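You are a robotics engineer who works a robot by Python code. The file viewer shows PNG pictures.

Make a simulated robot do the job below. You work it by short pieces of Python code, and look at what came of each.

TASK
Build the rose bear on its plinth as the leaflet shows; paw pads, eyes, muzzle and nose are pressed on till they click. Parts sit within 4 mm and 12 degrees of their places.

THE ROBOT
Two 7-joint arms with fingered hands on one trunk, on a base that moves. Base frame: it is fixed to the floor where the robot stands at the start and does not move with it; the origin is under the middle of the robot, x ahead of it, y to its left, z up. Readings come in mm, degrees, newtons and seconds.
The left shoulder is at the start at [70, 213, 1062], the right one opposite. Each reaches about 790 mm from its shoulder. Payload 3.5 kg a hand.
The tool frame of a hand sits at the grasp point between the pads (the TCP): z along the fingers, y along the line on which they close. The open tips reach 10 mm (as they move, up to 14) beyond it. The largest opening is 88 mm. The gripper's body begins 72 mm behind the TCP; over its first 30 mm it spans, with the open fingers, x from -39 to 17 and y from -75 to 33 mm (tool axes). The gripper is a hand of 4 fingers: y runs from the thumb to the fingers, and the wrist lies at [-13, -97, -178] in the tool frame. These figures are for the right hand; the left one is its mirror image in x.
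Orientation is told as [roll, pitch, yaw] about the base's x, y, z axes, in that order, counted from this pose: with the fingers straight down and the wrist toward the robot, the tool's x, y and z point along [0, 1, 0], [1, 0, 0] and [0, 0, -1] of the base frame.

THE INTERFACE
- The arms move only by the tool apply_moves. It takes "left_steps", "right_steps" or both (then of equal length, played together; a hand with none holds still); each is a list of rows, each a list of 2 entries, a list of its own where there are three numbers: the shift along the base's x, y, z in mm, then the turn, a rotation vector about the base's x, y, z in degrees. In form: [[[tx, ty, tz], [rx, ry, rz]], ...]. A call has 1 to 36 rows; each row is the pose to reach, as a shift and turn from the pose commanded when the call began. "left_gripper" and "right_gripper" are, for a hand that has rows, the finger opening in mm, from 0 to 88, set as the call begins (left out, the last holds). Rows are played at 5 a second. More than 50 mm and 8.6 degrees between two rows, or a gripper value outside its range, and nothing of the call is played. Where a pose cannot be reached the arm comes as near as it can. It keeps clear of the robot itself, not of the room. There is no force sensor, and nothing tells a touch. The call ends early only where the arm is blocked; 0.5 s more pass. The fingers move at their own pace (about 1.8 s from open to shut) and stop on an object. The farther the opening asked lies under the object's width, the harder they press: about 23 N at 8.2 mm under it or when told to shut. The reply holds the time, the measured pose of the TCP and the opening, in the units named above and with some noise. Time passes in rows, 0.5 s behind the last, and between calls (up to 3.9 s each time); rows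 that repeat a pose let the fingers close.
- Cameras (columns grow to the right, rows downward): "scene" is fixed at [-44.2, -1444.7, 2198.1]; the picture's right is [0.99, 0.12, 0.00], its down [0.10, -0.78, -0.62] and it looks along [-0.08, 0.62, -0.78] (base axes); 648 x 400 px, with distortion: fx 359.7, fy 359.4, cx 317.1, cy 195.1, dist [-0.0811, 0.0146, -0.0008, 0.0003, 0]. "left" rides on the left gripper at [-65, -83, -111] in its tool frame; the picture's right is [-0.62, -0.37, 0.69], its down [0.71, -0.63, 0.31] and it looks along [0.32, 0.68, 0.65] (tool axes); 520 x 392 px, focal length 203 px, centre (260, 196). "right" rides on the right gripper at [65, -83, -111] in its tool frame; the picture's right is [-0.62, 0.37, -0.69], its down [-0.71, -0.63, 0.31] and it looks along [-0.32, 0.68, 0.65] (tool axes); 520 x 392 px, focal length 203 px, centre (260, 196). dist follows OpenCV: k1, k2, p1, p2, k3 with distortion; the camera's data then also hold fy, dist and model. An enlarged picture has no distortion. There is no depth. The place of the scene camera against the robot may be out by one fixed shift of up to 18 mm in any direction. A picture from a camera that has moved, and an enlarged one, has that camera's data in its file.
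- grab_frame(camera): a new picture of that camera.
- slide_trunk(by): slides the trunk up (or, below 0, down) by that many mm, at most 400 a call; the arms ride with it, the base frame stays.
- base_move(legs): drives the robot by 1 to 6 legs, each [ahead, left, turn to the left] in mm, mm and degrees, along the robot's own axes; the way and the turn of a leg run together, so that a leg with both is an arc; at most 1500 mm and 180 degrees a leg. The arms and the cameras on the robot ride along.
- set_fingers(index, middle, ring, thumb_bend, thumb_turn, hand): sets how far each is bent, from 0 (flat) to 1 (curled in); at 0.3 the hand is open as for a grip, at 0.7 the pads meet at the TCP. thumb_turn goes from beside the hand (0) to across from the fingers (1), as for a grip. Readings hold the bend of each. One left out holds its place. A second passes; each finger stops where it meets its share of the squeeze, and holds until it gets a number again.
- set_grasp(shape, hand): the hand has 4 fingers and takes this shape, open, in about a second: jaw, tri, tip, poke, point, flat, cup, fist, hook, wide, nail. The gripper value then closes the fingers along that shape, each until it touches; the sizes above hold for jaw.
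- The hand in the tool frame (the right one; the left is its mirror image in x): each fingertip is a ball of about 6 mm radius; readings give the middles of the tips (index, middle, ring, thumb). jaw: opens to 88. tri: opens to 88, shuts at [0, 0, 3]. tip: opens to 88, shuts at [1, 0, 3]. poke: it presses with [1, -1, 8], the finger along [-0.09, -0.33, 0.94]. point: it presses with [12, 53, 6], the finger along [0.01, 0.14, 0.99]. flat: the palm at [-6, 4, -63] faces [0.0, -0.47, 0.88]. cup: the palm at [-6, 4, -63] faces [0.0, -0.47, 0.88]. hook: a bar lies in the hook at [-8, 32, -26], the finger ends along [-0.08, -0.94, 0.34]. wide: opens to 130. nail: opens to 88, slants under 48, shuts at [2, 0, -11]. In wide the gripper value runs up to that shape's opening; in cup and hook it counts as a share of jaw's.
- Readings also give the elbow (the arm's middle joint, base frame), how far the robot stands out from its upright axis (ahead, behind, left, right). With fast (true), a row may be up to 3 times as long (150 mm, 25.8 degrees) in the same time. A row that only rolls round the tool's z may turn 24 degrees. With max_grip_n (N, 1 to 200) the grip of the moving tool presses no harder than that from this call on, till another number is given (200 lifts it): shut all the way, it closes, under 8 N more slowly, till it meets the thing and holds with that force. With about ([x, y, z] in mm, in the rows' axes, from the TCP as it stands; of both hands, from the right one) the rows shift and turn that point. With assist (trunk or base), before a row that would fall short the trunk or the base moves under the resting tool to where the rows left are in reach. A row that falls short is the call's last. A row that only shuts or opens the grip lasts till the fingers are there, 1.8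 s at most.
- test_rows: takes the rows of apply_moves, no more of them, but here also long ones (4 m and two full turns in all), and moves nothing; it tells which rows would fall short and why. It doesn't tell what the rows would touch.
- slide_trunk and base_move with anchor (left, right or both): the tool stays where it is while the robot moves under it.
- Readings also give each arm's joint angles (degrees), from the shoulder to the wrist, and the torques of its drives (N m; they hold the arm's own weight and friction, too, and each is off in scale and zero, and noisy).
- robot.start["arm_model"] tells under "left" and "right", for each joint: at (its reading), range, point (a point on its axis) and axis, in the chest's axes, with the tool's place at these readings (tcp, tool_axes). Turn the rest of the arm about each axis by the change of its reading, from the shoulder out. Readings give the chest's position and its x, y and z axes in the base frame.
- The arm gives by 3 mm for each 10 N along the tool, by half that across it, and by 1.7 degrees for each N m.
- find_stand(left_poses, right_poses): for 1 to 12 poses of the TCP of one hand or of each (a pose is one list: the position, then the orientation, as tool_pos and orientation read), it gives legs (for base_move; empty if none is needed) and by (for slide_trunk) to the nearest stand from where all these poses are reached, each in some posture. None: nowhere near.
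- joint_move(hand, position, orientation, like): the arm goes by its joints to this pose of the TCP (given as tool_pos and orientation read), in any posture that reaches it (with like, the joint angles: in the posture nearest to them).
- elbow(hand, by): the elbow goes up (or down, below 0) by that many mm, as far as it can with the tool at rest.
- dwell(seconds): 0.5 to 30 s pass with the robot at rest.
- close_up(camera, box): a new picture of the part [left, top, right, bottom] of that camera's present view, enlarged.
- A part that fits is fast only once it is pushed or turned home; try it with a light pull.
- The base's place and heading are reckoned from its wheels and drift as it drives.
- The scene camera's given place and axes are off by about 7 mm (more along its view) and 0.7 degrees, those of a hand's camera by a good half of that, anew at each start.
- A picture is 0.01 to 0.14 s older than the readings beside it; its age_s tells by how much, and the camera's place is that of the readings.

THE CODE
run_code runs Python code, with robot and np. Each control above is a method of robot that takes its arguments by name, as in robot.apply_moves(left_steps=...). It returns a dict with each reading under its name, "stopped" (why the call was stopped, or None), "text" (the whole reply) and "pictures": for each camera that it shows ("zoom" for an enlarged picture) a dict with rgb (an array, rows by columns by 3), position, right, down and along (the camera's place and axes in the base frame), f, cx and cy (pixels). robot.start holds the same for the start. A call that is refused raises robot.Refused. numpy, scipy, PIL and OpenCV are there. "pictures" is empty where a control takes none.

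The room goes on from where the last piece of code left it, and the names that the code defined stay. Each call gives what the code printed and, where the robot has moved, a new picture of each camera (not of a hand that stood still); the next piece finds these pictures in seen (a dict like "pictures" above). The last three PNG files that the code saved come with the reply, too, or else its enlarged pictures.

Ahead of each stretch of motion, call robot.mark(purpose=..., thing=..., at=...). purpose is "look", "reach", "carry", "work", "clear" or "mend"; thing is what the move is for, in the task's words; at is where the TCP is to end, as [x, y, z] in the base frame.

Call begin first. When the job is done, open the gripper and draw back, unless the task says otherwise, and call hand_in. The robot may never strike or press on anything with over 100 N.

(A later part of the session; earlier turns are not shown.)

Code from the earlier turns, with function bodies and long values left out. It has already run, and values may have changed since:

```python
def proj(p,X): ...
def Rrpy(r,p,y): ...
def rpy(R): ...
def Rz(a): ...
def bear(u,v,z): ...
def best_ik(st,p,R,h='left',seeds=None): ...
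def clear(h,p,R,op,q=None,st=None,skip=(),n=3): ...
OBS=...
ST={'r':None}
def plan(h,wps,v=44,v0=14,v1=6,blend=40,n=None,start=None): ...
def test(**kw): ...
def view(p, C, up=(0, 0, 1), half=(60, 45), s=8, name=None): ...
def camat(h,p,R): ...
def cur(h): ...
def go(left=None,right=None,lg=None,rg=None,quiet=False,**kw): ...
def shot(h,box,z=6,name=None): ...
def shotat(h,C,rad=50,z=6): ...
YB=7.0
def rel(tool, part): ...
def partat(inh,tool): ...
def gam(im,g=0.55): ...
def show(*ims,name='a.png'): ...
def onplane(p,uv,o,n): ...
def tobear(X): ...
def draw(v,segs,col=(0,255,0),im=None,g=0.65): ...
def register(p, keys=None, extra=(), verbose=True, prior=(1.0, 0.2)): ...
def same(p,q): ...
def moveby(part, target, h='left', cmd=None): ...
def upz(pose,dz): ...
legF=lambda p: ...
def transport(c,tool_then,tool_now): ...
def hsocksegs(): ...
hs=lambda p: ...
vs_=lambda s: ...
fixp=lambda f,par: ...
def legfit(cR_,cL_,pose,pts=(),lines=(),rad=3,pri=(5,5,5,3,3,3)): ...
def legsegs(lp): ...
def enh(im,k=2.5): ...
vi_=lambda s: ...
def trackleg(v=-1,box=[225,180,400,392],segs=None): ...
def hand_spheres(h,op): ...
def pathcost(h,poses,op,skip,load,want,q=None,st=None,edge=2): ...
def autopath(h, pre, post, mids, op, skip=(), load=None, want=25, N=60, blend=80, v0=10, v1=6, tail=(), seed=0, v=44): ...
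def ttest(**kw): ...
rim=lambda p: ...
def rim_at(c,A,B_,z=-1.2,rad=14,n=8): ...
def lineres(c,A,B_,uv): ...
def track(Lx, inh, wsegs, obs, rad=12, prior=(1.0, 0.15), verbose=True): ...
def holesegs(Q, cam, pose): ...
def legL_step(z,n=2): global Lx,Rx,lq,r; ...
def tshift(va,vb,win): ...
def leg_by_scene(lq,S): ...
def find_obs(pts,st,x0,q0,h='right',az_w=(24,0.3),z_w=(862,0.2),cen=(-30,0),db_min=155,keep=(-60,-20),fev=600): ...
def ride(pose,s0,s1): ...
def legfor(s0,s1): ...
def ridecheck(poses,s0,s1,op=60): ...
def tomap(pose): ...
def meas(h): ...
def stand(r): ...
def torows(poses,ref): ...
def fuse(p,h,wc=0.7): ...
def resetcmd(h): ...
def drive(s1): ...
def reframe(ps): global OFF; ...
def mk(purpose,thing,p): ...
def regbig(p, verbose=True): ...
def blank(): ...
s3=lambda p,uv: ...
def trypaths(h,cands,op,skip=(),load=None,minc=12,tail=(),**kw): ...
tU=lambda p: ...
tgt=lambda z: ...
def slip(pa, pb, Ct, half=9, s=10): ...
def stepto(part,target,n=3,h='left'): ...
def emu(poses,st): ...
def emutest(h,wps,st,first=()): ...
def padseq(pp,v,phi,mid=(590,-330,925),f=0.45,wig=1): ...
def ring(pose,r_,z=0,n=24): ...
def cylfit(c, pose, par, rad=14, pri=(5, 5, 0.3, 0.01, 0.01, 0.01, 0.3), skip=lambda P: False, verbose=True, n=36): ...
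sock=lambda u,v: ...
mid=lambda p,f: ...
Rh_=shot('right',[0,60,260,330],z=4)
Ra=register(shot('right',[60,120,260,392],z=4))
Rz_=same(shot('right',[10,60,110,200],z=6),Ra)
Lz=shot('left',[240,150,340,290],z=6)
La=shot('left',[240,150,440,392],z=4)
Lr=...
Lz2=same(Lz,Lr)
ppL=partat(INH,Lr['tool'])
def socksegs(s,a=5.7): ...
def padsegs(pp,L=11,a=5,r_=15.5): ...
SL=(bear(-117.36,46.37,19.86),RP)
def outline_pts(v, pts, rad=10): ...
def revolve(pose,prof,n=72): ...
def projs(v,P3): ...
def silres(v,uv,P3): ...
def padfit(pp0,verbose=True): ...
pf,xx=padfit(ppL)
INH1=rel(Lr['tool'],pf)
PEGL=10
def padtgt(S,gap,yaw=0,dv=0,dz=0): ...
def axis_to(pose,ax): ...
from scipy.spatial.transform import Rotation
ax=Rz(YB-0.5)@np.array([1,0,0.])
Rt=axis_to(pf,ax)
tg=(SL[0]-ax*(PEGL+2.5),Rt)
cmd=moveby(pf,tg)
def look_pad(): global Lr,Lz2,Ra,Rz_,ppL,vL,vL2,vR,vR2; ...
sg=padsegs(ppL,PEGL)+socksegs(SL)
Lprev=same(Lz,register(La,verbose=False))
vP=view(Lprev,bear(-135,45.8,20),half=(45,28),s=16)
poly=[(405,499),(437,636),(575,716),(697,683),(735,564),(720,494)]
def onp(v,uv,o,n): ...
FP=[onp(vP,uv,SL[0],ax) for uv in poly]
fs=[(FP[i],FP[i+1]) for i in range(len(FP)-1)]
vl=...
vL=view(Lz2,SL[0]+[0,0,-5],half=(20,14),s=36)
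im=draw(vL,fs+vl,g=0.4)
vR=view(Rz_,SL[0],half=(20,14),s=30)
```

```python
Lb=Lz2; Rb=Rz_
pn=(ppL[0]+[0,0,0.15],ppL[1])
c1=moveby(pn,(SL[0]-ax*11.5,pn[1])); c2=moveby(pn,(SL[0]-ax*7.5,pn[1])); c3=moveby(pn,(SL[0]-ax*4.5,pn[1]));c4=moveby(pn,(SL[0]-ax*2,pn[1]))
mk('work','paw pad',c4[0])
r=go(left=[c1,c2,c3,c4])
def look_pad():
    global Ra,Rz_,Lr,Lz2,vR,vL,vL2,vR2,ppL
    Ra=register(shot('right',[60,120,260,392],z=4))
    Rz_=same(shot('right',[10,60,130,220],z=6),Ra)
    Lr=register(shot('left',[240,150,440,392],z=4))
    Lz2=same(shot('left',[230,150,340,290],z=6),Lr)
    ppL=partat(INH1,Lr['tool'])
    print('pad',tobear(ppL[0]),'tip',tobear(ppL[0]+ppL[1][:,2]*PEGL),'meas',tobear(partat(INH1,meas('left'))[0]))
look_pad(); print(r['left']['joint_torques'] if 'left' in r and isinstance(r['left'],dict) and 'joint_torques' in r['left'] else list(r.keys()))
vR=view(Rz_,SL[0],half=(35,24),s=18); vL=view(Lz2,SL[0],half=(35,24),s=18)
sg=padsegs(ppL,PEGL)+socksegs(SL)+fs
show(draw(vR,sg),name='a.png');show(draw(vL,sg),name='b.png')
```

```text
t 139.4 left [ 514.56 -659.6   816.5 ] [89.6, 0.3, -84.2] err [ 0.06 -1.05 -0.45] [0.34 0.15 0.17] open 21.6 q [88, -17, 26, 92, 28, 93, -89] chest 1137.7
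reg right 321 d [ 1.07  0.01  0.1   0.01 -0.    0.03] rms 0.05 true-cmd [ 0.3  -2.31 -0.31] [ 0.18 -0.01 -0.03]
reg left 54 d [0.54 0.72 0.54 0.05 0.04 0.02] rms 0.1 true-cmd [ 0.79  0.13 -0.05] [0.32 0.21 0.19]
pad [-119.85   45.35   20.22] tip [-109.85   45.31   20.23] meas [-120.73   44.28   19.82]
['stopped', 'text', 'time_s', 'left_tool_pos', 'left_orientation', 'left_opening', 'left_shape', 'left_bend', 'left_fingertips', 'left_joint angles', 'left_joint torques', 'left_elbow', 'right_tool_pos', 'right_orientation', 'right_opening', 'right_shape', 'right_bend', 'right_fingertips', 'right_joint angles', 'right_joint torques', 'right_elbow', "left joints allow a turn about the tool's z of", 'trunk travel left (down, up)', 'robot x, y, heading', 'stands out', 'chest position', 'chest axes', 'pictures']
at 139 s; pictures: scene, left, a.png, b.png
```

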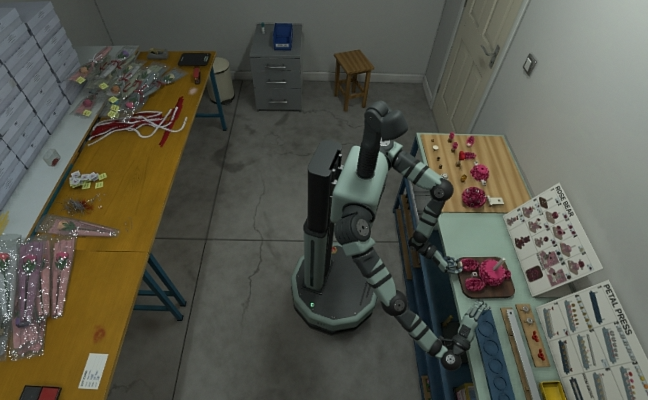

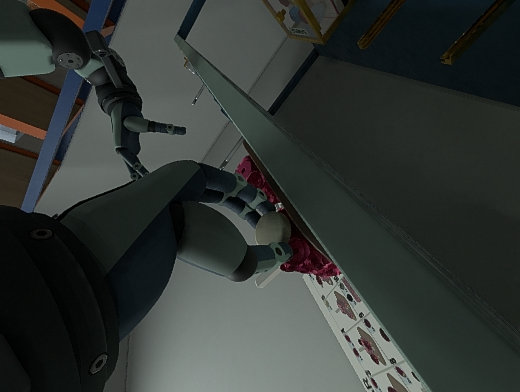

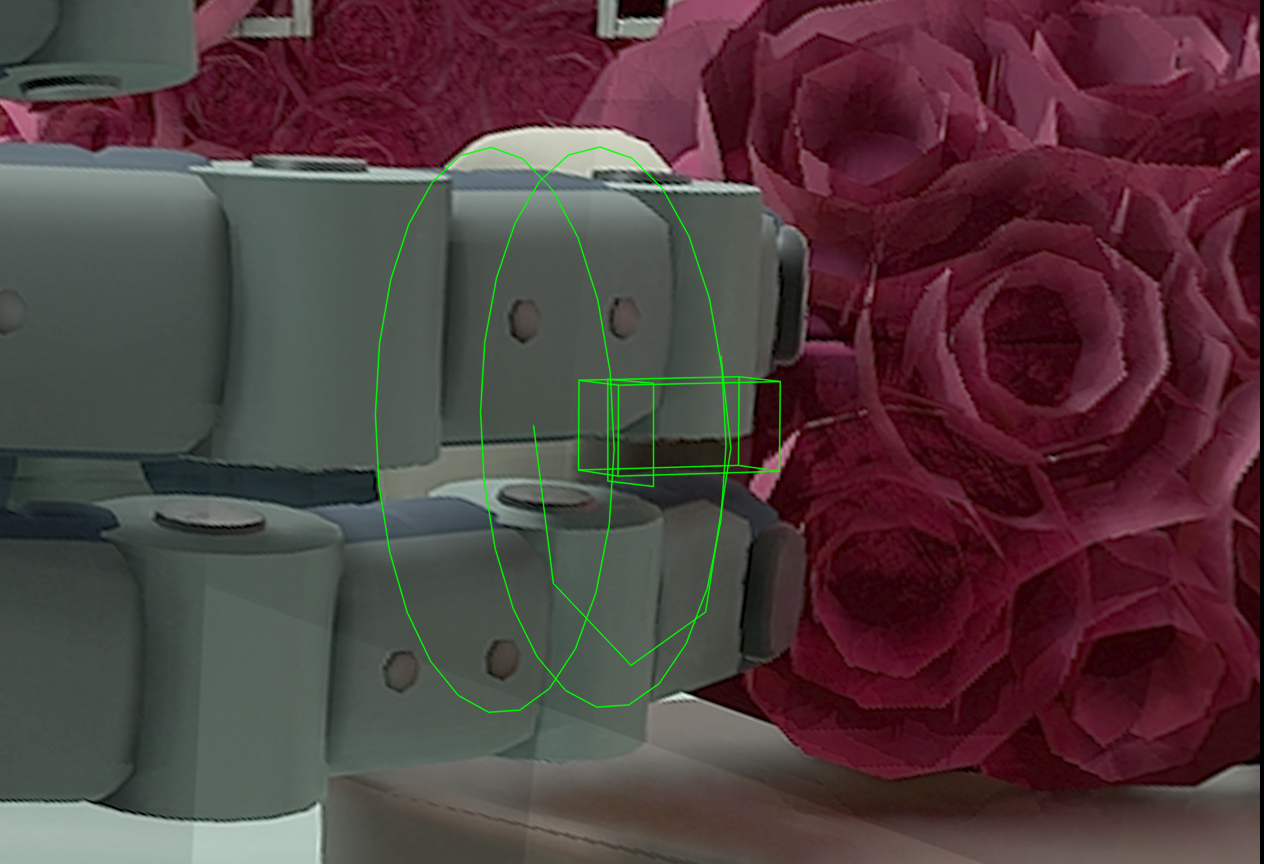

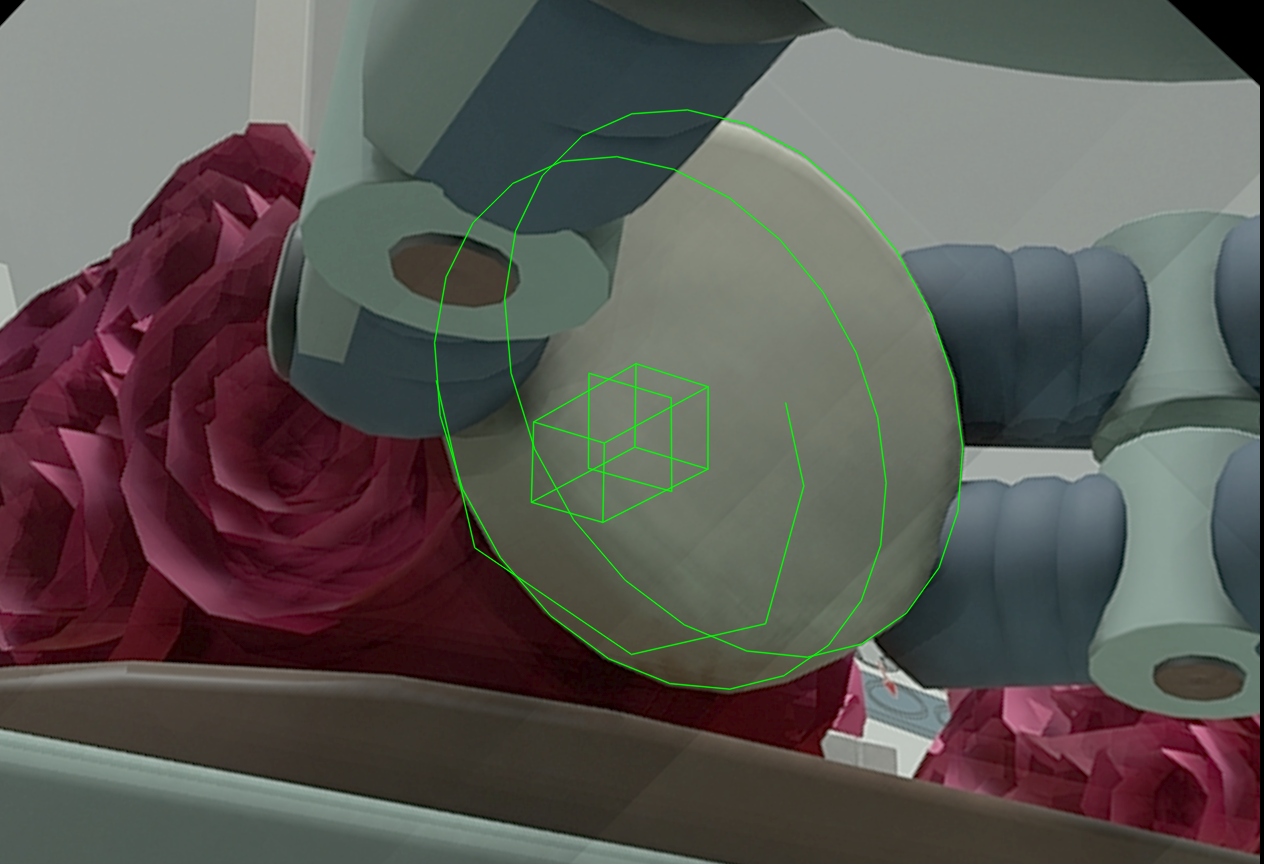

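```python
import cv2
def mshift(pa,pb,C,half=(8,8),s=12,search=5):
    # shift (mm; right, up) of the patch round C between two pictures of (nearly) the same camera
    va=view(pa,C,half=half,s=s); vb=view(pb,C,half=(half[0]+search,half[1]+search),s=s)
    A=cv2.GaussianBlur(va['rgb'].astype(np.float32),(0,0),1.2); Bm=cv2.GaussianBlur(vb['rgb'].astype(np.float32),(0,0),1.2)
    A=A-cv2.GaussianBlur(A,(0,0),12); Bm=Bm-cv2.GaussianBlur(Bm,(0,0),12)
    m=cv2.matchTemplate(Bm,A,cv2.TM_CCOEFF_NORMED); _,mx,_,(x,y)=cv2.minMaxLoc(m)
    dx=dy=0
    if 0<x<m.shape[1]-1: dx=0.5*(m[y,x-1]-m[y,x+1])/(m[y,x-1]-2*m[y,x]+m[y,x+1])
    if 0<y<m.shape[0]-1: dy=0.5*(m[y-1,x]-m[y+1,x])/(m[y-1,x]-2*m[y,x]+m[y+1,x])
    return np.round([(x+dx)/s-search,-((y+dy)/s-search),mx],2)
def torq(h='left'): return np.array(ST['r'][h+'_joint torques'])
R0p=same(Rh_,Ra)
def legstate(Rn):
    print('leg front',mshift(Rb,Rn,bear(-106,30,25),half=(7,12)),'other leg',mshift(Rb,Rn,bear(-105,-62,25),half=(10,10)))
legstate(Rz_); T0=torq(); print(T0)
Lb2=Lz2
pn=ppL
cs=[moveby(pn,(SL[0]+ax*d+Rz(YB)@np.array([0,dv,0.1]),pn[1])) for d,dv in [(-0.5,-0.6),(1.5,-0.5),(3,-0.5)]]
mk('work','paw pad',cs[-1][0])
r=go(left=cs)
look_pad(); legstate(Rz_); print(torq()-T0); slip(Lb2,Lz2,np.array([0,-1,0]))
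vR=view(Rz_,SL[0],half=(35,24),s=18); vL=view(Lz2,SL[0],half=(35,24),s=18)
sg=padsegs(ppL,PEGL)+socksegs(SL)+fs
show(draw(vR,sg),name='a.png');show(draw(vL,sg),name='b.png')
```

```text
leg front [1.13 0.34 0.89] other leg [-0.02  0.02  0.91]
[12.93 -0.58  2.76 -1.15 -0.04  0.59  0.11]
t 140.2 left [ 518.45 -657.97  816.4 ] [89.5, 0.2, -84.3] err [-1.42 -0.65 -0.29] [0.23 0.24 0.07] open 21.7 q [89, -17, 25, 92, 27, 93, -88] chest 1138.0
reg right 317 d [ 0.89 -0.01  0.18  0.01 -0.01  0.03] rms 0.05 true-cmd [-0.13 -2.37 -0.19] [ 0.18 -0.02 -0.04]
reg left 50 d [ 0.06  0.53 -0.18  0.07  0.03  0.07] rms 0.11 true-cmd [-0.97  0.09 -0.13] [0.18 0.29 0.1 ]
pad [-116.11   46.03   19.87] tip [-106.11   45.98   19.86] meas [-116.66   45.36   19.71]
leg front [3.7  0.58 0.75] other leg [0.23 0.11 0.89]
[ 0.64  1.79 -0.76 -0.56  0.22  0.07 -0.06]
slip [0. 0.] 0.95
at 140 s; pictures: scene, left, a.png, b.png
```

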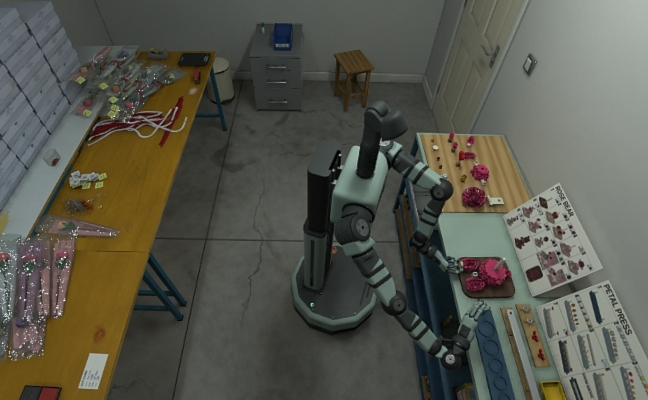

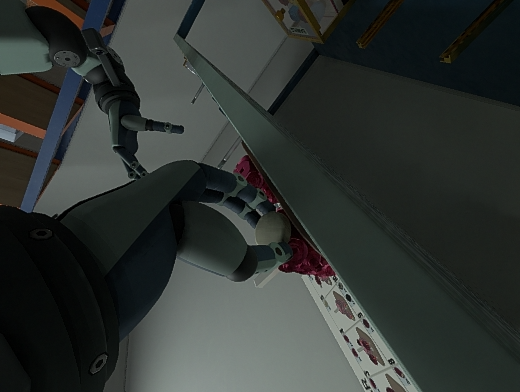

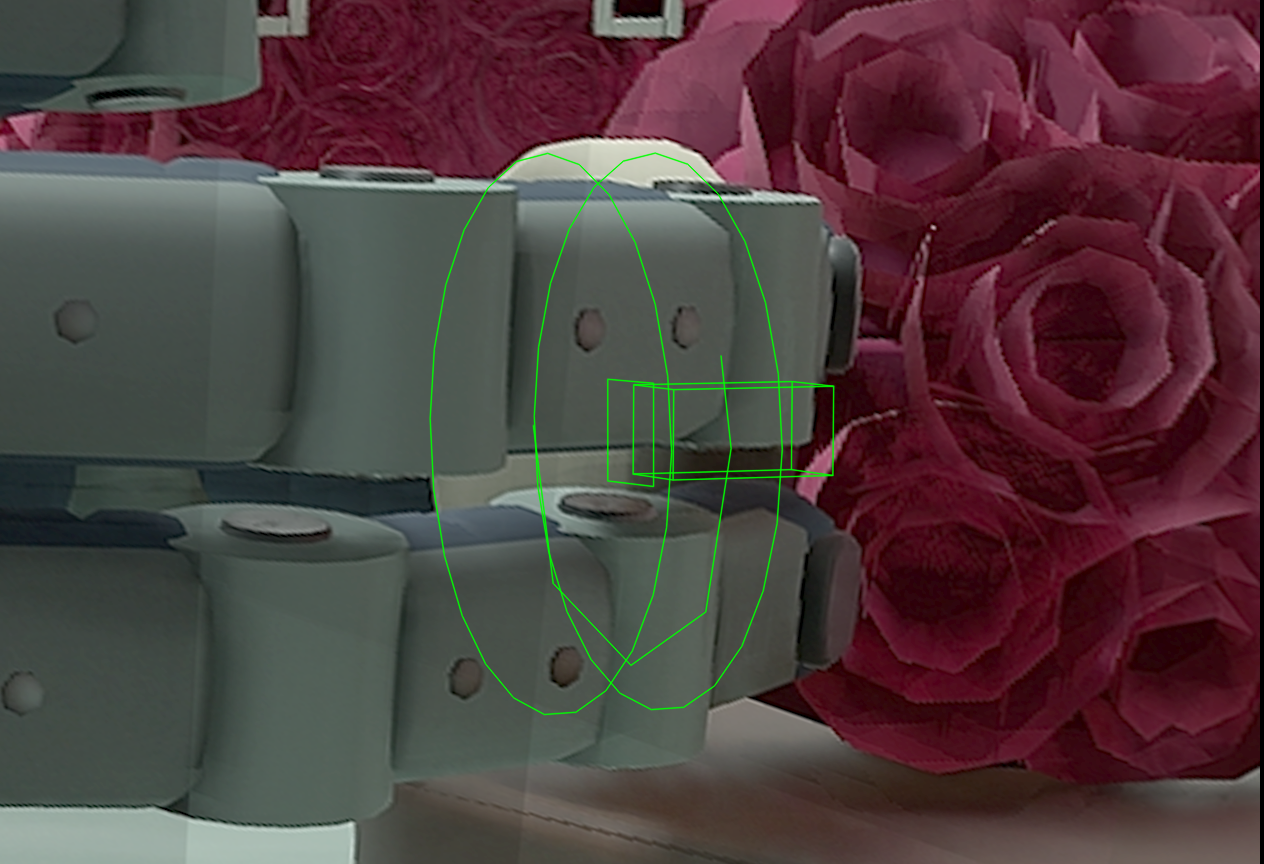

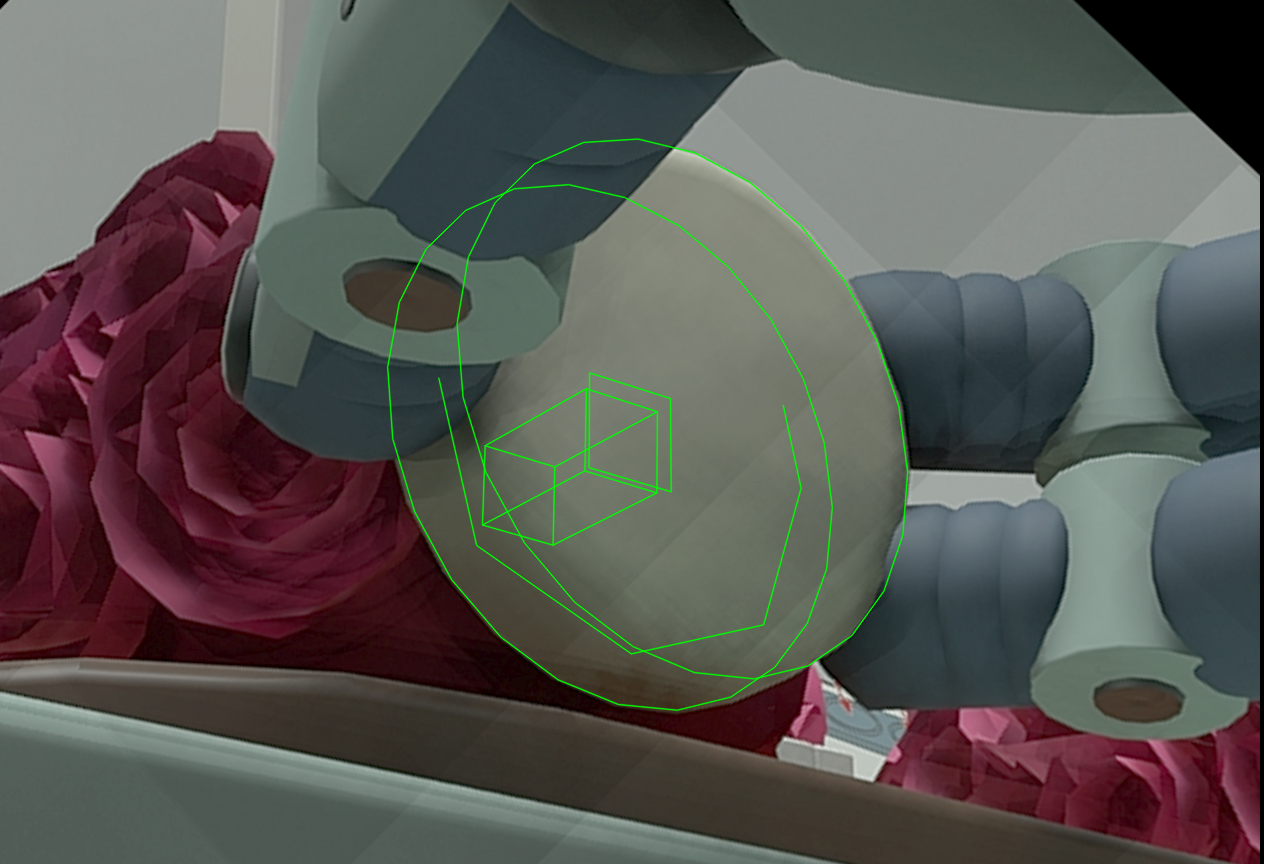

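```python
Rn=Rz_
Rfull=same(shot('right',[0,60,260,330],z=4),Ra)
R0p=register(Rh_,verbose=False)
for nm,C,h in [('post top',bear(0,0,150),(10,10)),('belly',bear(-10,-45,45),(12,10)),('tail',bear(75,-20,15),(8,8)),('legR',bear(-105,-62,25),(10,10)),('legL',bear(-95,25,35),(8,8)),('corner',bear(-122,80,-6),(14,10))]:
    print(nm,mshift(R0p,Rfull,C,half=h,s=10,search=6))
am=robot.start['arm_model']['left']; print(am.keys() if isinstance(am,dict) else type(am))
print(am)
print(ST['r']['text'])
v0=view(R0p,bear(-40,0,30),half=(150,90),s=6); v1=view(Rfull,bear(-40,0,30),half=(150,90),s=6)
g0=gam(v0['rgb']); g1=gam(v1['rgb'])
g0=np.asarray(g0).mean(2); g1=np.asarray(g1).mean(2)
show(np.stack([g0,g1,g1],-1).astype(np.uint8),name='a.png')
```

```text
post top [ 1.3  -0.49  0.93]
belly [ 0.7  -0.03  0.88]
tail [1.43 0.18 0.95]
legR [0.3  0.11 0.94]
legL [3.   0.34 0.58]
corner [ 2.11 -1.76  0.32]
dict_keys(['at', 'range', 'point', 'axis', 'slides', 'tcp', 'tool_axes'])
{'at': [149.96, 4.94, 44.11, 94.12, 45.05, -19.9, -2.2], 'range': [[-66.0, 170.0], [-23.0, 147.0], [-147.0, 147.0], [2.0, 144.0], [-84.0, 84.0], [-115.0, 115.0], [-172.0, 172.0]], 'point': [[67.4, 146.4, 0.2], [67.4, 213.9, 0.1], [111.3, 221.6, 76.6], [232.8, 219.4, 246.1], [384.7, 65.8, 189.2], [445.4, 66.7, 149.9], [478.7, 66.7, 106.1]], 'axis': [[0.0, -1.0, 0.0009], [-0.8669, 0.0005, 0.4985], [-0.4966, -0.0868, -0.8636], [0.5726, 0.715, -0.4012], [0.5422, 0.0368, 0.8394], [0.0306, -0.9992, 0.024], [-0.605, 0.0006, 0.7962]], 'slides': [False, False, False, False, False, False, False], 'tcp': [543.0, 54.0, -27.5], 'tool_axes': [[-0.0001, 1.0, -0.0008], [1.0, 0.0001, 0.004], [0.004, -0.0008, -1.0]]}
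time_s: 140.2
left_tool_pos: [518.7, -659.0, 816.4]
left_orientation: [89.5, 0.2, -84.3]
left_opening: 21.7
left_shape: tri
left_bend: [0.61, 0.61, 1.0, 0.57, 1.0]
left_fingertips: [[-8.3, 16.4, 3.2], [7.0, 16.0, 3.4], [21.4, -3.2, -54.8], [-1.3, -19.8, 1.9]]
left_joint angles: [88.8, -17.3, 24.9, 92.0, 27.2, 92.8, -87.8]
left_joint torques: [13.57, 1.21, 2.0, -1.71, 0.18, 0.66, 0.05]
left_elbow: [366.3, -491.9, 1105.7]
right_tool_pos: [522.5, -909.5, 911.5]
right_orientation: [-60.5, -59.7, 105.8]
right_opening: 87.7
right_shape: jaw
right_bend: [0.3, 0.3, 0.3, 0.3, 0.97]
right_fingertips: [[5.6, 48.8, 2.2], [-9.2, 50.3, 2.9], [-22.8, 49.6, -0.3], [-0.3, -50.1, 0.9]]
right_joint angles: [49.5, 31.7, 122.4, 24.1, -40.3, -94.2, -105.1]
right_joint torques: [20.34, 2.89, 1.86, 1.22, -0.64, 0.14, 0.07]
right_elbow: [195.2, -924.8, 977.1]
left joints allow a turn about the tool's z of: [90.0, -50.0]
trunk travel left (down, up): [-700.0, 140.0]
robot x, y, heading: [2.0, -523.7, -12.8]
stands out: [618.0, 265.0, 277.0, 501.0]
chest position: [4.6, -526.4, 1138.0]
chest axes: [[0.9742, -0.2258, -0.003], [0.2258, 0.9742, 0.0019], [0.0025, -0.0025, 1.0]]
at 140 s; pictures: a.png
```

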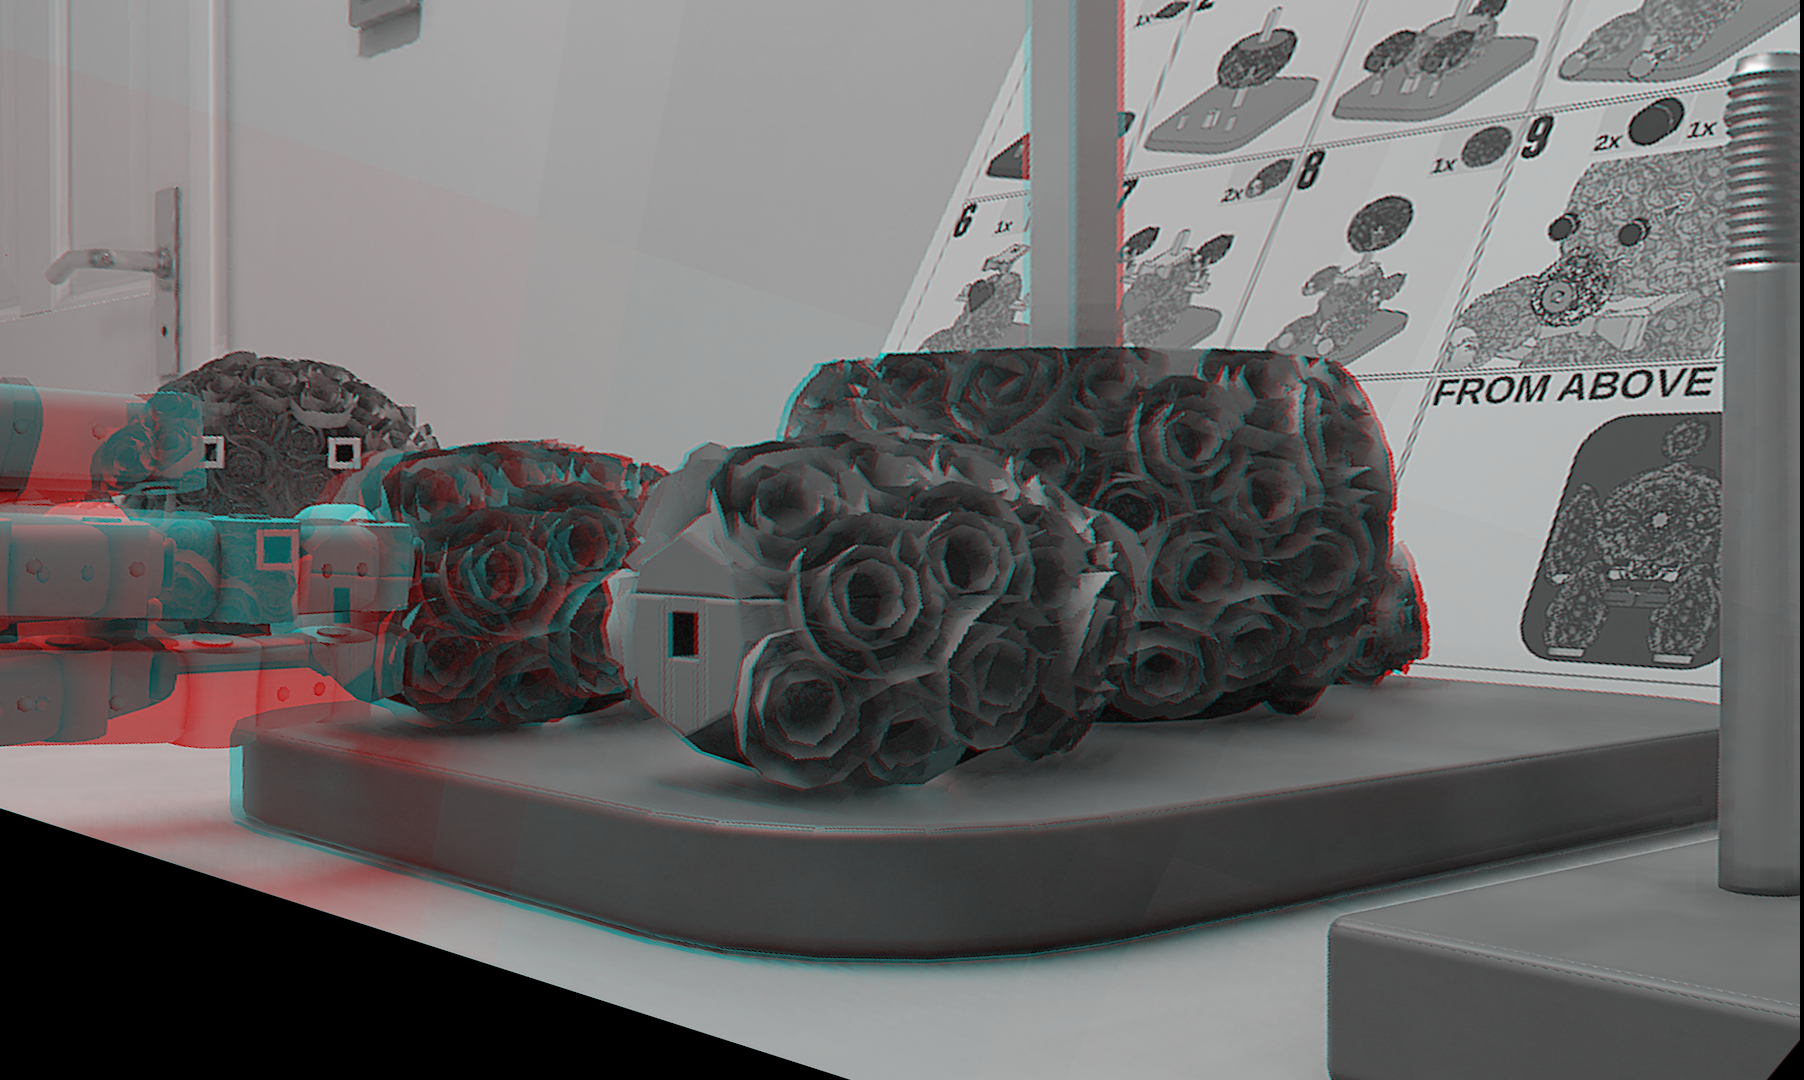

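```python
st=stand(ST['r']); print(st)
print(cur('right')[0],tobear(cur('right')[0]),np.round(cur('right')[1],2))
def brace(yaw,lean=5,r_=26,z=0,roll=0):
    R=Rz(YB+yaw)@Rrpy(roll,-lean,0)
    tip=bear(1.3,0,61.7+6+z)-Rz(YB+yaw)@np.array([r_,0,0])
    return (tip-R@np.array([-3,49.5,3]),R)
print(OBS['post'],OBS['belly'])
for yaw in (40,50,55,60,70):
  for lean in (0,8):
    p,R=brace(yaw,lean)
    cam=camat('right',p,R)
    ik=best_ik(st,p,R,'right')
    print(yaw,lean,np.round(tobear(cam['position'])),np.round(proj(cam,SL[0])),np.round(proj(cam,sock(0,-45.8)[0])),np.round(tobear(p+R@[0,-50,1])),clear('right',p,R,88,skip=('belly',)),ik)
print(np.degrees(Rotation.from_matrix(brace(55)[1]@cur('right')[1].T).magnitude()))
```

```text
(np.float64(0.6956154473202423), np.float64(-526.7532700200882), np.float64(-12.347929408202097), 1138.0)
[ 524.85 -905.31  912.55] [-150.48 -200.97  116.07] [[-0.68 -0.14  0.72]
 [ 0.58  0.49  0.65]
 [-0.44  0.86 -0.25]]
('box', array([ 646.6 , -685.74,  873.58]), (6, 6, np.float64(77.09374148660817)), 7.81542663297875) ('ell', array([ 646.6 , -685.74,  829.48]), (48.5, 52, 43), 7.81542663297875)
40 0 [-164.  -50.  182.] [127. 140.] [143. 260.] [-97. -78.  70.] [(6.9, 'post', 7), (24.4, 'legR', 18), (52.5, 'legL', 0)] (np.float64(18.793275766355073), array([107.85,  -4.21, -10.21,  57.58, -44.59, -19.6 , -29.87]))
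40 8 [-175.  -59.  162.] [122. 140.] [142. 265.] [-96. -78.  56.] [(9.0, 'post', 7), (13.5, 'legR', 18), (47.4, 'plinth', 18)] (np.float64(22.495565689836987), array([106.52,  -0.5 ,  -8.3 ,  60.83, -47.32, -12.12, -35.36]))
50 0 [-153.  -78.  182.] [138. 121.] [129. 231.] [-82. -94.  70.] [(7.1, 'post', 1), (33.9, 'legR', 18), (45.8, 'press', 18)] (np.float64(24.323154140295696), array([ 97.9 ,   1.32,  -4.8 ,  36.57, -50.7 , -34.82, -31.79]))
50 8 [-162.  -89.  162.] [133. 122.] [127. 234.] [-81. -94.  56.] [(9.2, 'post', 1), (24.8, 'legR', 18), (39.1, 'press', 18)] (np.float64(27.85727355683917), array([ 96.  ,   4.86,  -2.17,  38.41, -53.6 , -28.96, -35.66]))
55 0 [-145.  -91.  182.] [145. 113.] [124. 216.] [ -73. -101.   70.] [(7.0, 'post', 1), (39.4, 'legR', 18), (40.6, 'press', 18)] (np.float64(27.21996443848838), array([ 93.29,   4.83,  10.82,  29.22, -41.12, -49.45, -44.85]))
55 8 [-154. -103.  162.] [139. 115.] [121. 218.] [ -73. -101.   56.] [(9.1, 'post', 1), (31.0, 'legR', 18), (33.0, 'press', 18)] (np.float64(28.01612463550803), array([ 90.41,   8.77,  16.37,  30.02, -43.65, -46.54, -48.51]))
60 0 [-137. -103.  182.] [152. 107.] [121. 200.] [ -64. -107.   70.] [(6.9, 'post', 1), (36.4, 'press', 18), (39.6, 'legR', 0)] (np.float64(23.00907410014265), array([ 90.46,   5.6 ,  27.43,  25.01, -20.12, -61.4 , -68.08]))
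60 8 [-144. -116.  162.] [146. 110.] [118. 202.] [ -64. -107.   56.] [(9.1, 'post', 1), (27.8, 'press', 18), (37.2, 'legR', 18)] (np.float64(23.056381800596988), array([ 86.97,   9.33,  35.35,  25.06, -21.34, -60.84, -72.4 ]))
70 0 [-117. -126.  182.] [168.  98.] [120. 171.] [ -44. -117.   70.] [(7.2, 'post', 1), (30.9, 'press', 18), (40.4, 'legR', 0)] (-1, None)
70 8 [-122. -139.  162.] [161. 102.] [116. 171.] [ -44. -116.   56.] [(9.4, 'post', 1), (20.3, 'press', 18), (40.4, 'legR', 0)] (-1, None)
71.18351911784528
at 140 s; pictures: none, as the robot has not moved
```

```python
BR=brace(50,4)
wps=[upz(BR,35),upz(BR,4)]
midp=(bear(-100,-135,150),Rotation.from_matrix(cur('right')[1]).as_matrix())
from scipy.spatial.transform import Slerp
def slerp(Ra_,Rb_,f): return Slerp([0,1],Rotation.from_matrix([Ra_,Rb_]))(f).as_matrix()
midp=(bear(-100,-125,135),slerp(cur('right')[1],BR[1],0.6))
pr=plan('right',[midp]+wps,v=40,v0=12,v1=6,blend=50)
print(len(pr))
for p,R in pr: print(np.round(tobear(p)),clear('right',p,R,88,n=2))
print(test(right=pr))
```

```text
14
[-148. -197.  117.] [(31.9, 'press', 18), (73.8, 'presspin', 18)]
[-143. -190.  119.] [(34.2, 'press', 18), (69.0, 'presspin', 18)]
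[-135. -178.  122.] [(38.9, 'press', 18), (60.7, 'presspin', 18)]
[-127. -165.  125.] [(44.3, 'press', 18), (53.1, 'presspin', 18)]
[-119. -153.  128.] [(46.9, 'presspin', 18), (50.3, 'press', 18)]
[-110. -141.  131.] [(42.8, 'presspin', 18), (57.0, 'press', 18)]
[-101. -127.  132.] [(40.1, 'presspin', 18), (61.9, 'press', 18)]
[ -91. -112.  128.] [(37.9, 'presspin', 18), (62.9, 'press', 18)]
[-78. -96. 121.] [(38.8, 'presspin', 18), (60.4, 'press', 18)]
[-66. -79. 113.] [(38.4, 'post', 7), (46.0, 'presspin', 18)]
[-54. -62. 105.] [(15.5, 'post', 1), (30.7, 'belly', 6)]
[-50. -56.  90.] [(8.2, 'post', 1), (12.5, 'belly', 6)]
[-50. -56.  77.] [(0.5, 'belly', 6), (8.1, 'post', 1)]
[-50. -56.  71.] [(-5.0, 'belly', 6), (8.1, 'post', 1)]
test: every row is in reach
True
at 140 s; pictures: scene
```

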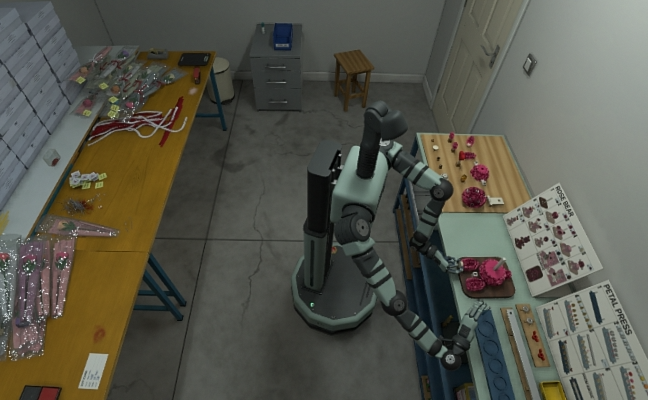

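```python
Robs=same(shot('right',[0,60,200,300],z=6),Ra)
mk('reach','plinth (steady the bear)',pr[-1][0])
r=go(right=pr)
print(tobear(meas('right')[0]),tobear(cur('right')[0]))
Rw=shot('right',[0,0,520,392],z=2)
show(gam(Rw['rgb']),name='a.png')
Rq=shot('right',[80,70,300,290],z=5)
show(gam(Rq['rgb']),name='b.png')
```

```text
t 144.4 right [ 604.46 -747.9   867.8 ] [0.0, -4.1, 57.2] err [-0.63  0.04  0.08] [ 0.08 -0.05 -0.16] open 87.7 q [102, 6, 8, 48, -39, -35, -47] chest 1137.9
[-50.2  -55.85  71.32] [-49.59 -55.98  71.24]
at 144 s; pictures: scene, right, a.png, b.png
```

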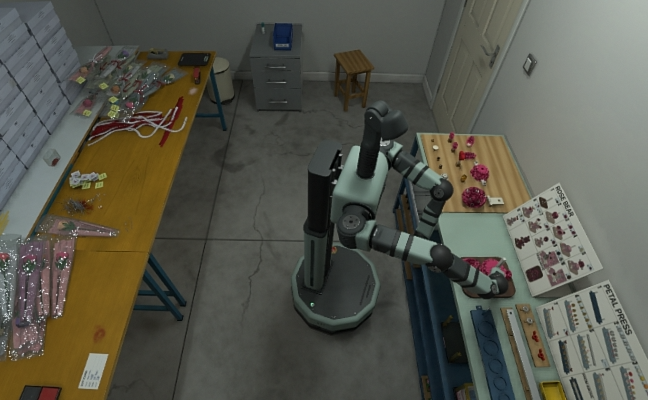

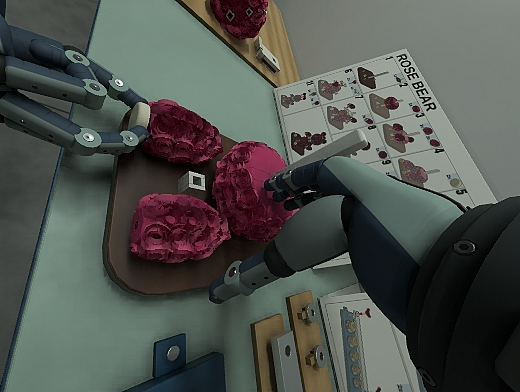

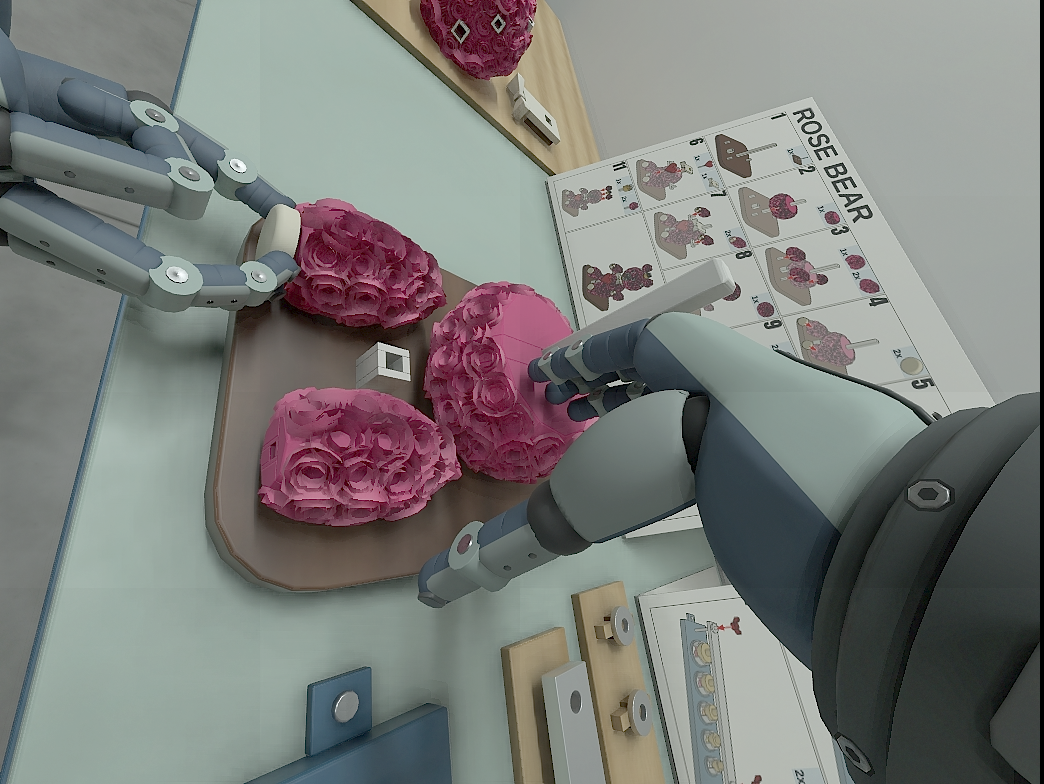

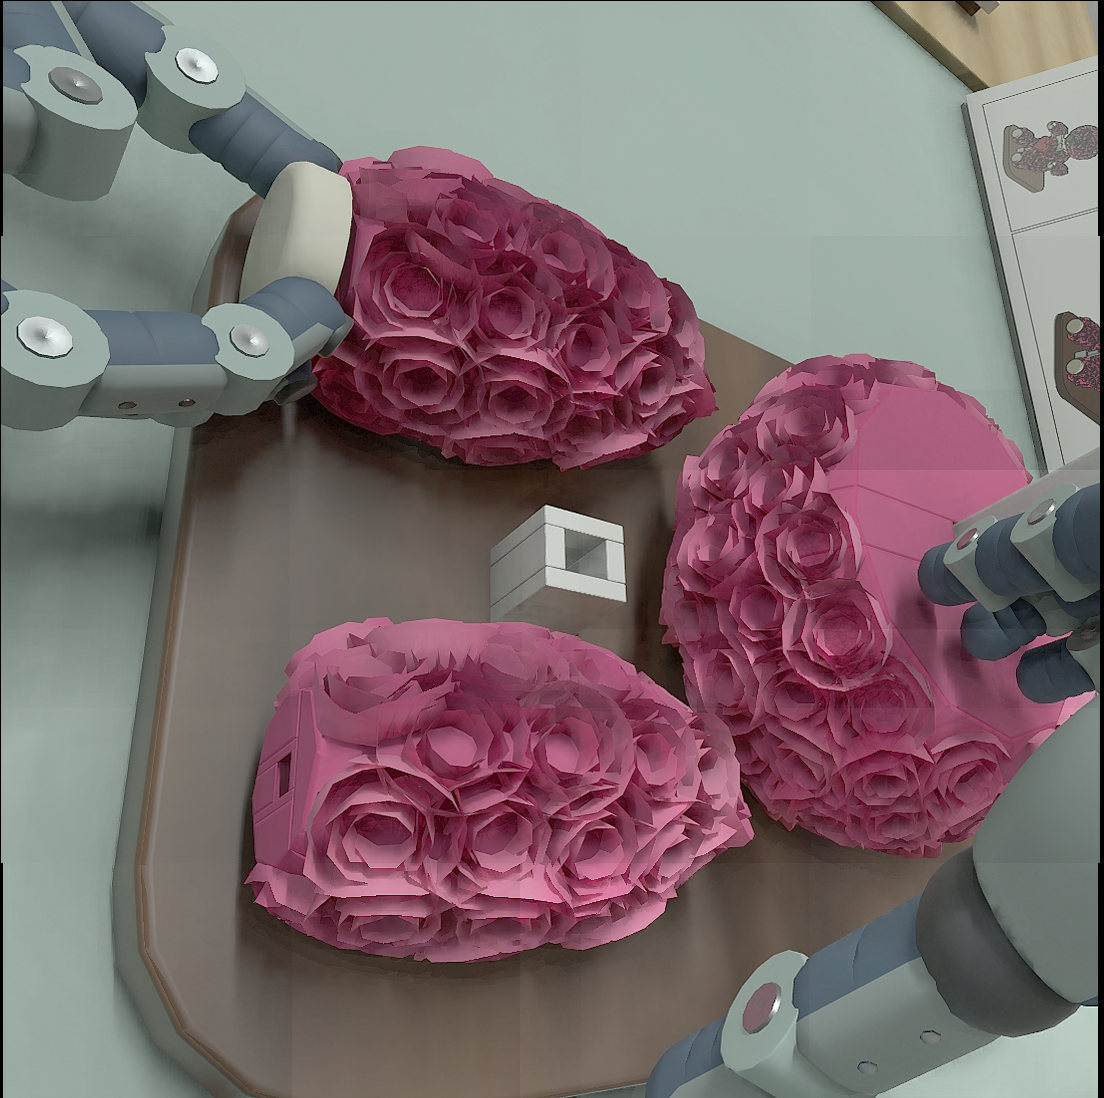

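```python
def jac(h,r=None):
    r=r or ST['r']; am=robot.start['arm_model'][h]; q=np.array(r[h+'_joint angles'])
    R=np.eye(3); t=np.zeros(3); ax_=[];pt=[]
    for a,p,d in zip(am['axis'],am['point'],q-np.array(am['at'])):
        a=R@np.array(a); p=R@np.array(p)+t; ax_.append(a); pt.append(p)
        Rj=Rotation.from_rotvec(a/np.linalg.norm(a)*np.radians(d)).as_matrix()
        R=Rj@R; t=Rj@(t-p)+p
    tcp=R@np.array(am['tcp'])+t; Cx=np.array(r['chest axes']).T
    return np.array([Cx@np.cross(a,(tcp-p)/1000) for a,p in zip(ax_,pt)])
def force(h,T0):
    F=np.linalg.lstsq(jac(h),torq(h)-T0,rcond=None)[0]
    return np.round(Rz(-YB)@F,1)
def regR(box=[270,50,480,230]): return register(shot('right',box,z=4))
Ra=regR(); G0=same(shot('right',[105,85,185,165],z=6),Ra)
TR0=torq('right'); print('left F',force('left',T0), 'true right',tobear(Ra['tool'][0]))
c=cur('right')
mk('work','plinth (steady the bear)',upz(c,-9)[0])
r=go(right=[upz(c,-4),upz(c,-7),upz(c,-9)])
Ra=regR(); print('true right',tobear(Ra['tool'][0]),'cmd',tobear(cur('right')[0]),force('right',TR0),r['right_fingertips'])
G1=same(shot('right',[105,85,185,165],z=6),Ra)
v=view(G1,SL[0]+ax*3,up=Rz(YB)@[0,1,0],half=(30,28),s=18); show(gam(v['rgb']),name='a.png')
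```

```text
reg right 289 d [1.51 0.42 0.09 0.05 0.03 0.16] rms 0.05 true-cmd [0.81 0.5  0.56] [ 0.12 -0.04  0.08]
left F [ 1.9  1.8 -0.3] true right [-48.72 -55.59  71.8 ]
t 145.1 right [ 605.37 -748.89  862.9 ] [-0.4, -4.6, 57.4] err [ 0.28 -0.95  4.18] [ 0.3  -0.66  0.01] open 87.3 q [101, 6, 8, 47, -39, -35, -48] chest 1137.6
reg right 283 d [ 1.03 -0.14  1.06  0.02  0.07  0.02] rms 0.05 true-cmd [ 1.13 -0.48  4.86] [ 0.35 -0.52  0.11]
true right [-48.53 -56.6   67.1 ] cmd [-49.59 -55.98  62.24] [  5.    0.4 -10.6] [[5.6, 48.8, 2.2], [-8.8, 50.7, 2.2], [-22.8, 49.6, -0.3], [-0.3, -50.1, 0.9]]
at 145 s; pictures: scene, right, a.png
```

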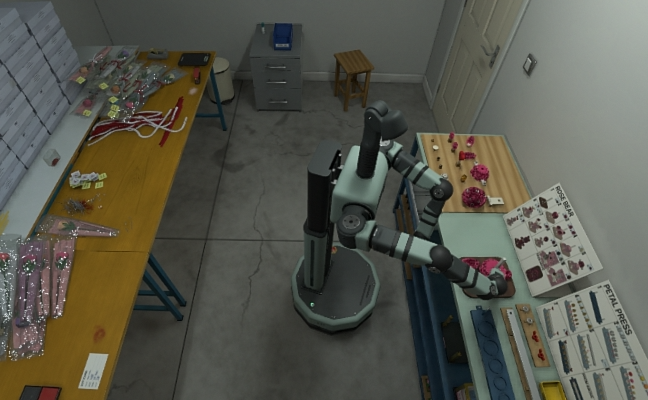

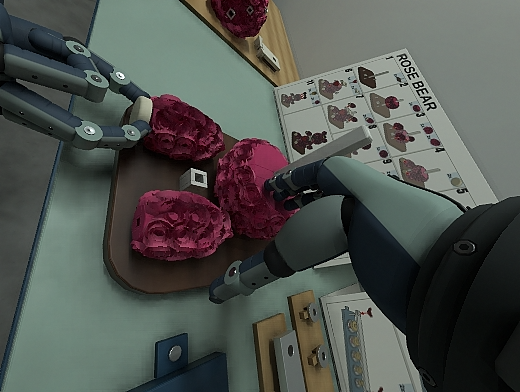

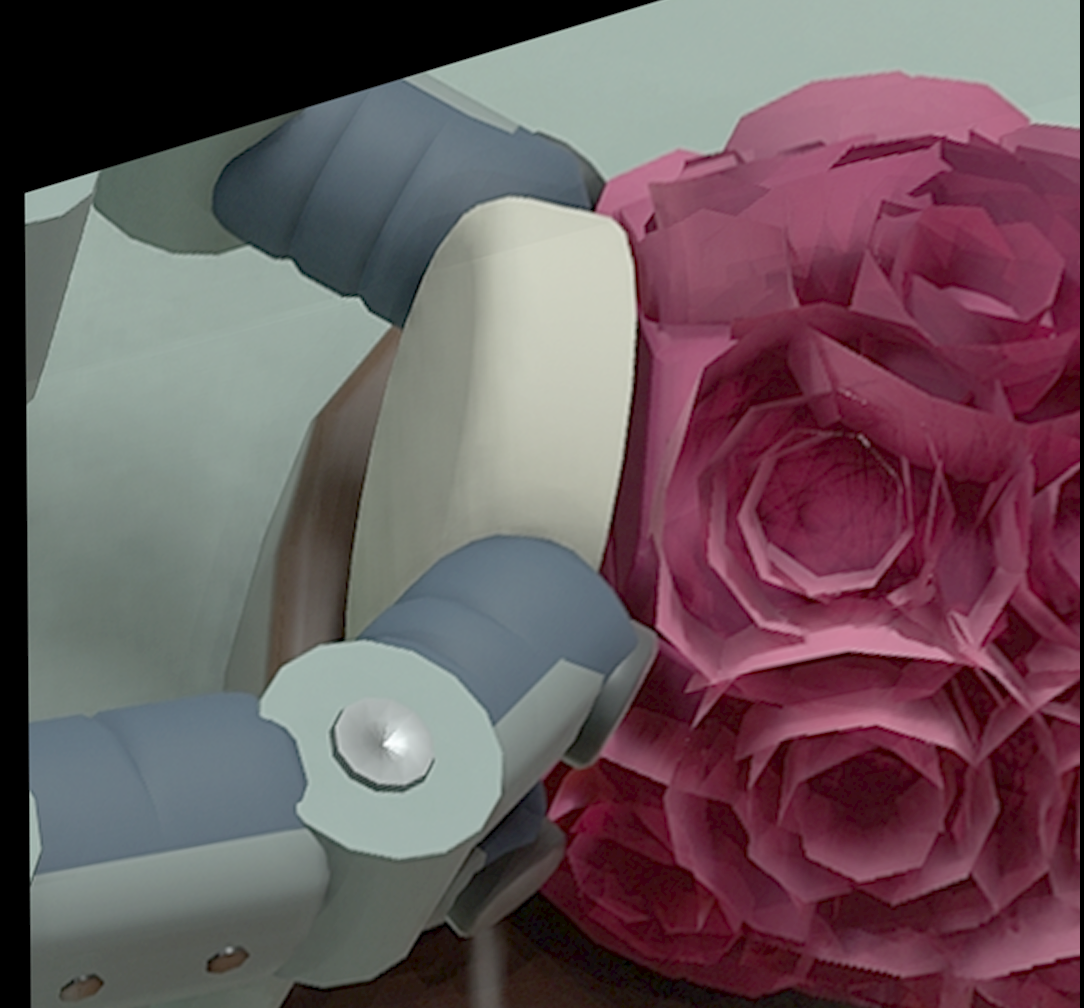

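```python
c=cur('right'); cl=cur('left')
def along(p,d,a=None): 
    a=ax if a is None else a
    return (p[0]+a*d,p[1])
mk('work','paw pad',along(cl,5)[0])
r=go(right=[upz(c,-2.5)]*4,left=[cl,along(cl,1.7),along(cl,3.4),along(cl,5)])
def gapview(Gp,S=None,name='a.png'):
    global Ra,Gn
    S=S or SL
    Ra=regR(); Gn=same(shotat('right',S[0],45),Ra)
    up_=Rz(YB)@[0,1,0]
    out=[]
    for nm,C,h in [('pad',S[0]+[0,0,13]-ax*4,(6,5)),('leg',S[0]+ax*22+[0,0,18],(8,8))]:
        va=view(Gp,C,up=up_,half=h,s=14); vb=view(Gn,C,up=up_,half=(h[0]+7,h[1]+7),s=14)
        A=cv2.GaussianBlur(va['rgb'].astype(np.float32),(0,0),1.2); Bm=cv2.GaussianBlur(vb['rgb'].astype(np.float32),(0,0),1.2)
        m=cv2.matchTemplate(Bm,A,cv2.TM_CCOEFF_NORMED); _,mx,_,(x,y)=cv2.minMaxLoc(m)
        print(nm,np.round([x/14-7,-(y/14-7),mx],2))
    v=view(Gn,S[0]+ax*3,up=up_,half=(30,28),s=18); show(gam(v['rgb']),name=name)
    return Gn
G2=gapview(G1)
print('L',force('left',T0),'R',force('right',TR0),tobear(partat(INH1,meas('left'))[0]),tobear(partat(INH1,cur('left'))[0]))
Lz3=shot('left',[230,150,340,290],z=6); slip(Lb2,Lz3,np.array([0,-1,0]))
```

```text
t 146.1 left [ 520.94 -657.25  815.5 ] [89.5, 0.2, -84.4] err [-3.89 -0.57 -1.19] [ 0.23  0.24 -0.03] open 21.1 q [89, -18, 24, 91, 28, 92, -86] chest 1138.5
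t 146.1 right [ 606.07 -748.98  861.5 ] [-0.3, -5.2, 57.4] err [ 0.98 -1.05  5.28] [ 0.86 -0.89  0.01] open 87.8 q [100, 6, 8, 46, -39, -35, -48] chest 1138.5
reg right 274 d [ 0.53  0.59  1.69  0.06 -0.09  0.07] rms 0.04 true-cmd [ 1.01 -0.49  6.77] [ 0.83 -0.96  0.14]
pad [ 0.36 -0.5   0.99]
leg [-0.07 -0.36  0.84]
L [7.  1.  0.1] R [  7.3   0.7 -15.8] [-114.09   45.72   18.81] [-110.16   45.76   20.03]
slip [0.8 0.4] 0.87
at 146 s; pictures: scene, a.png
```

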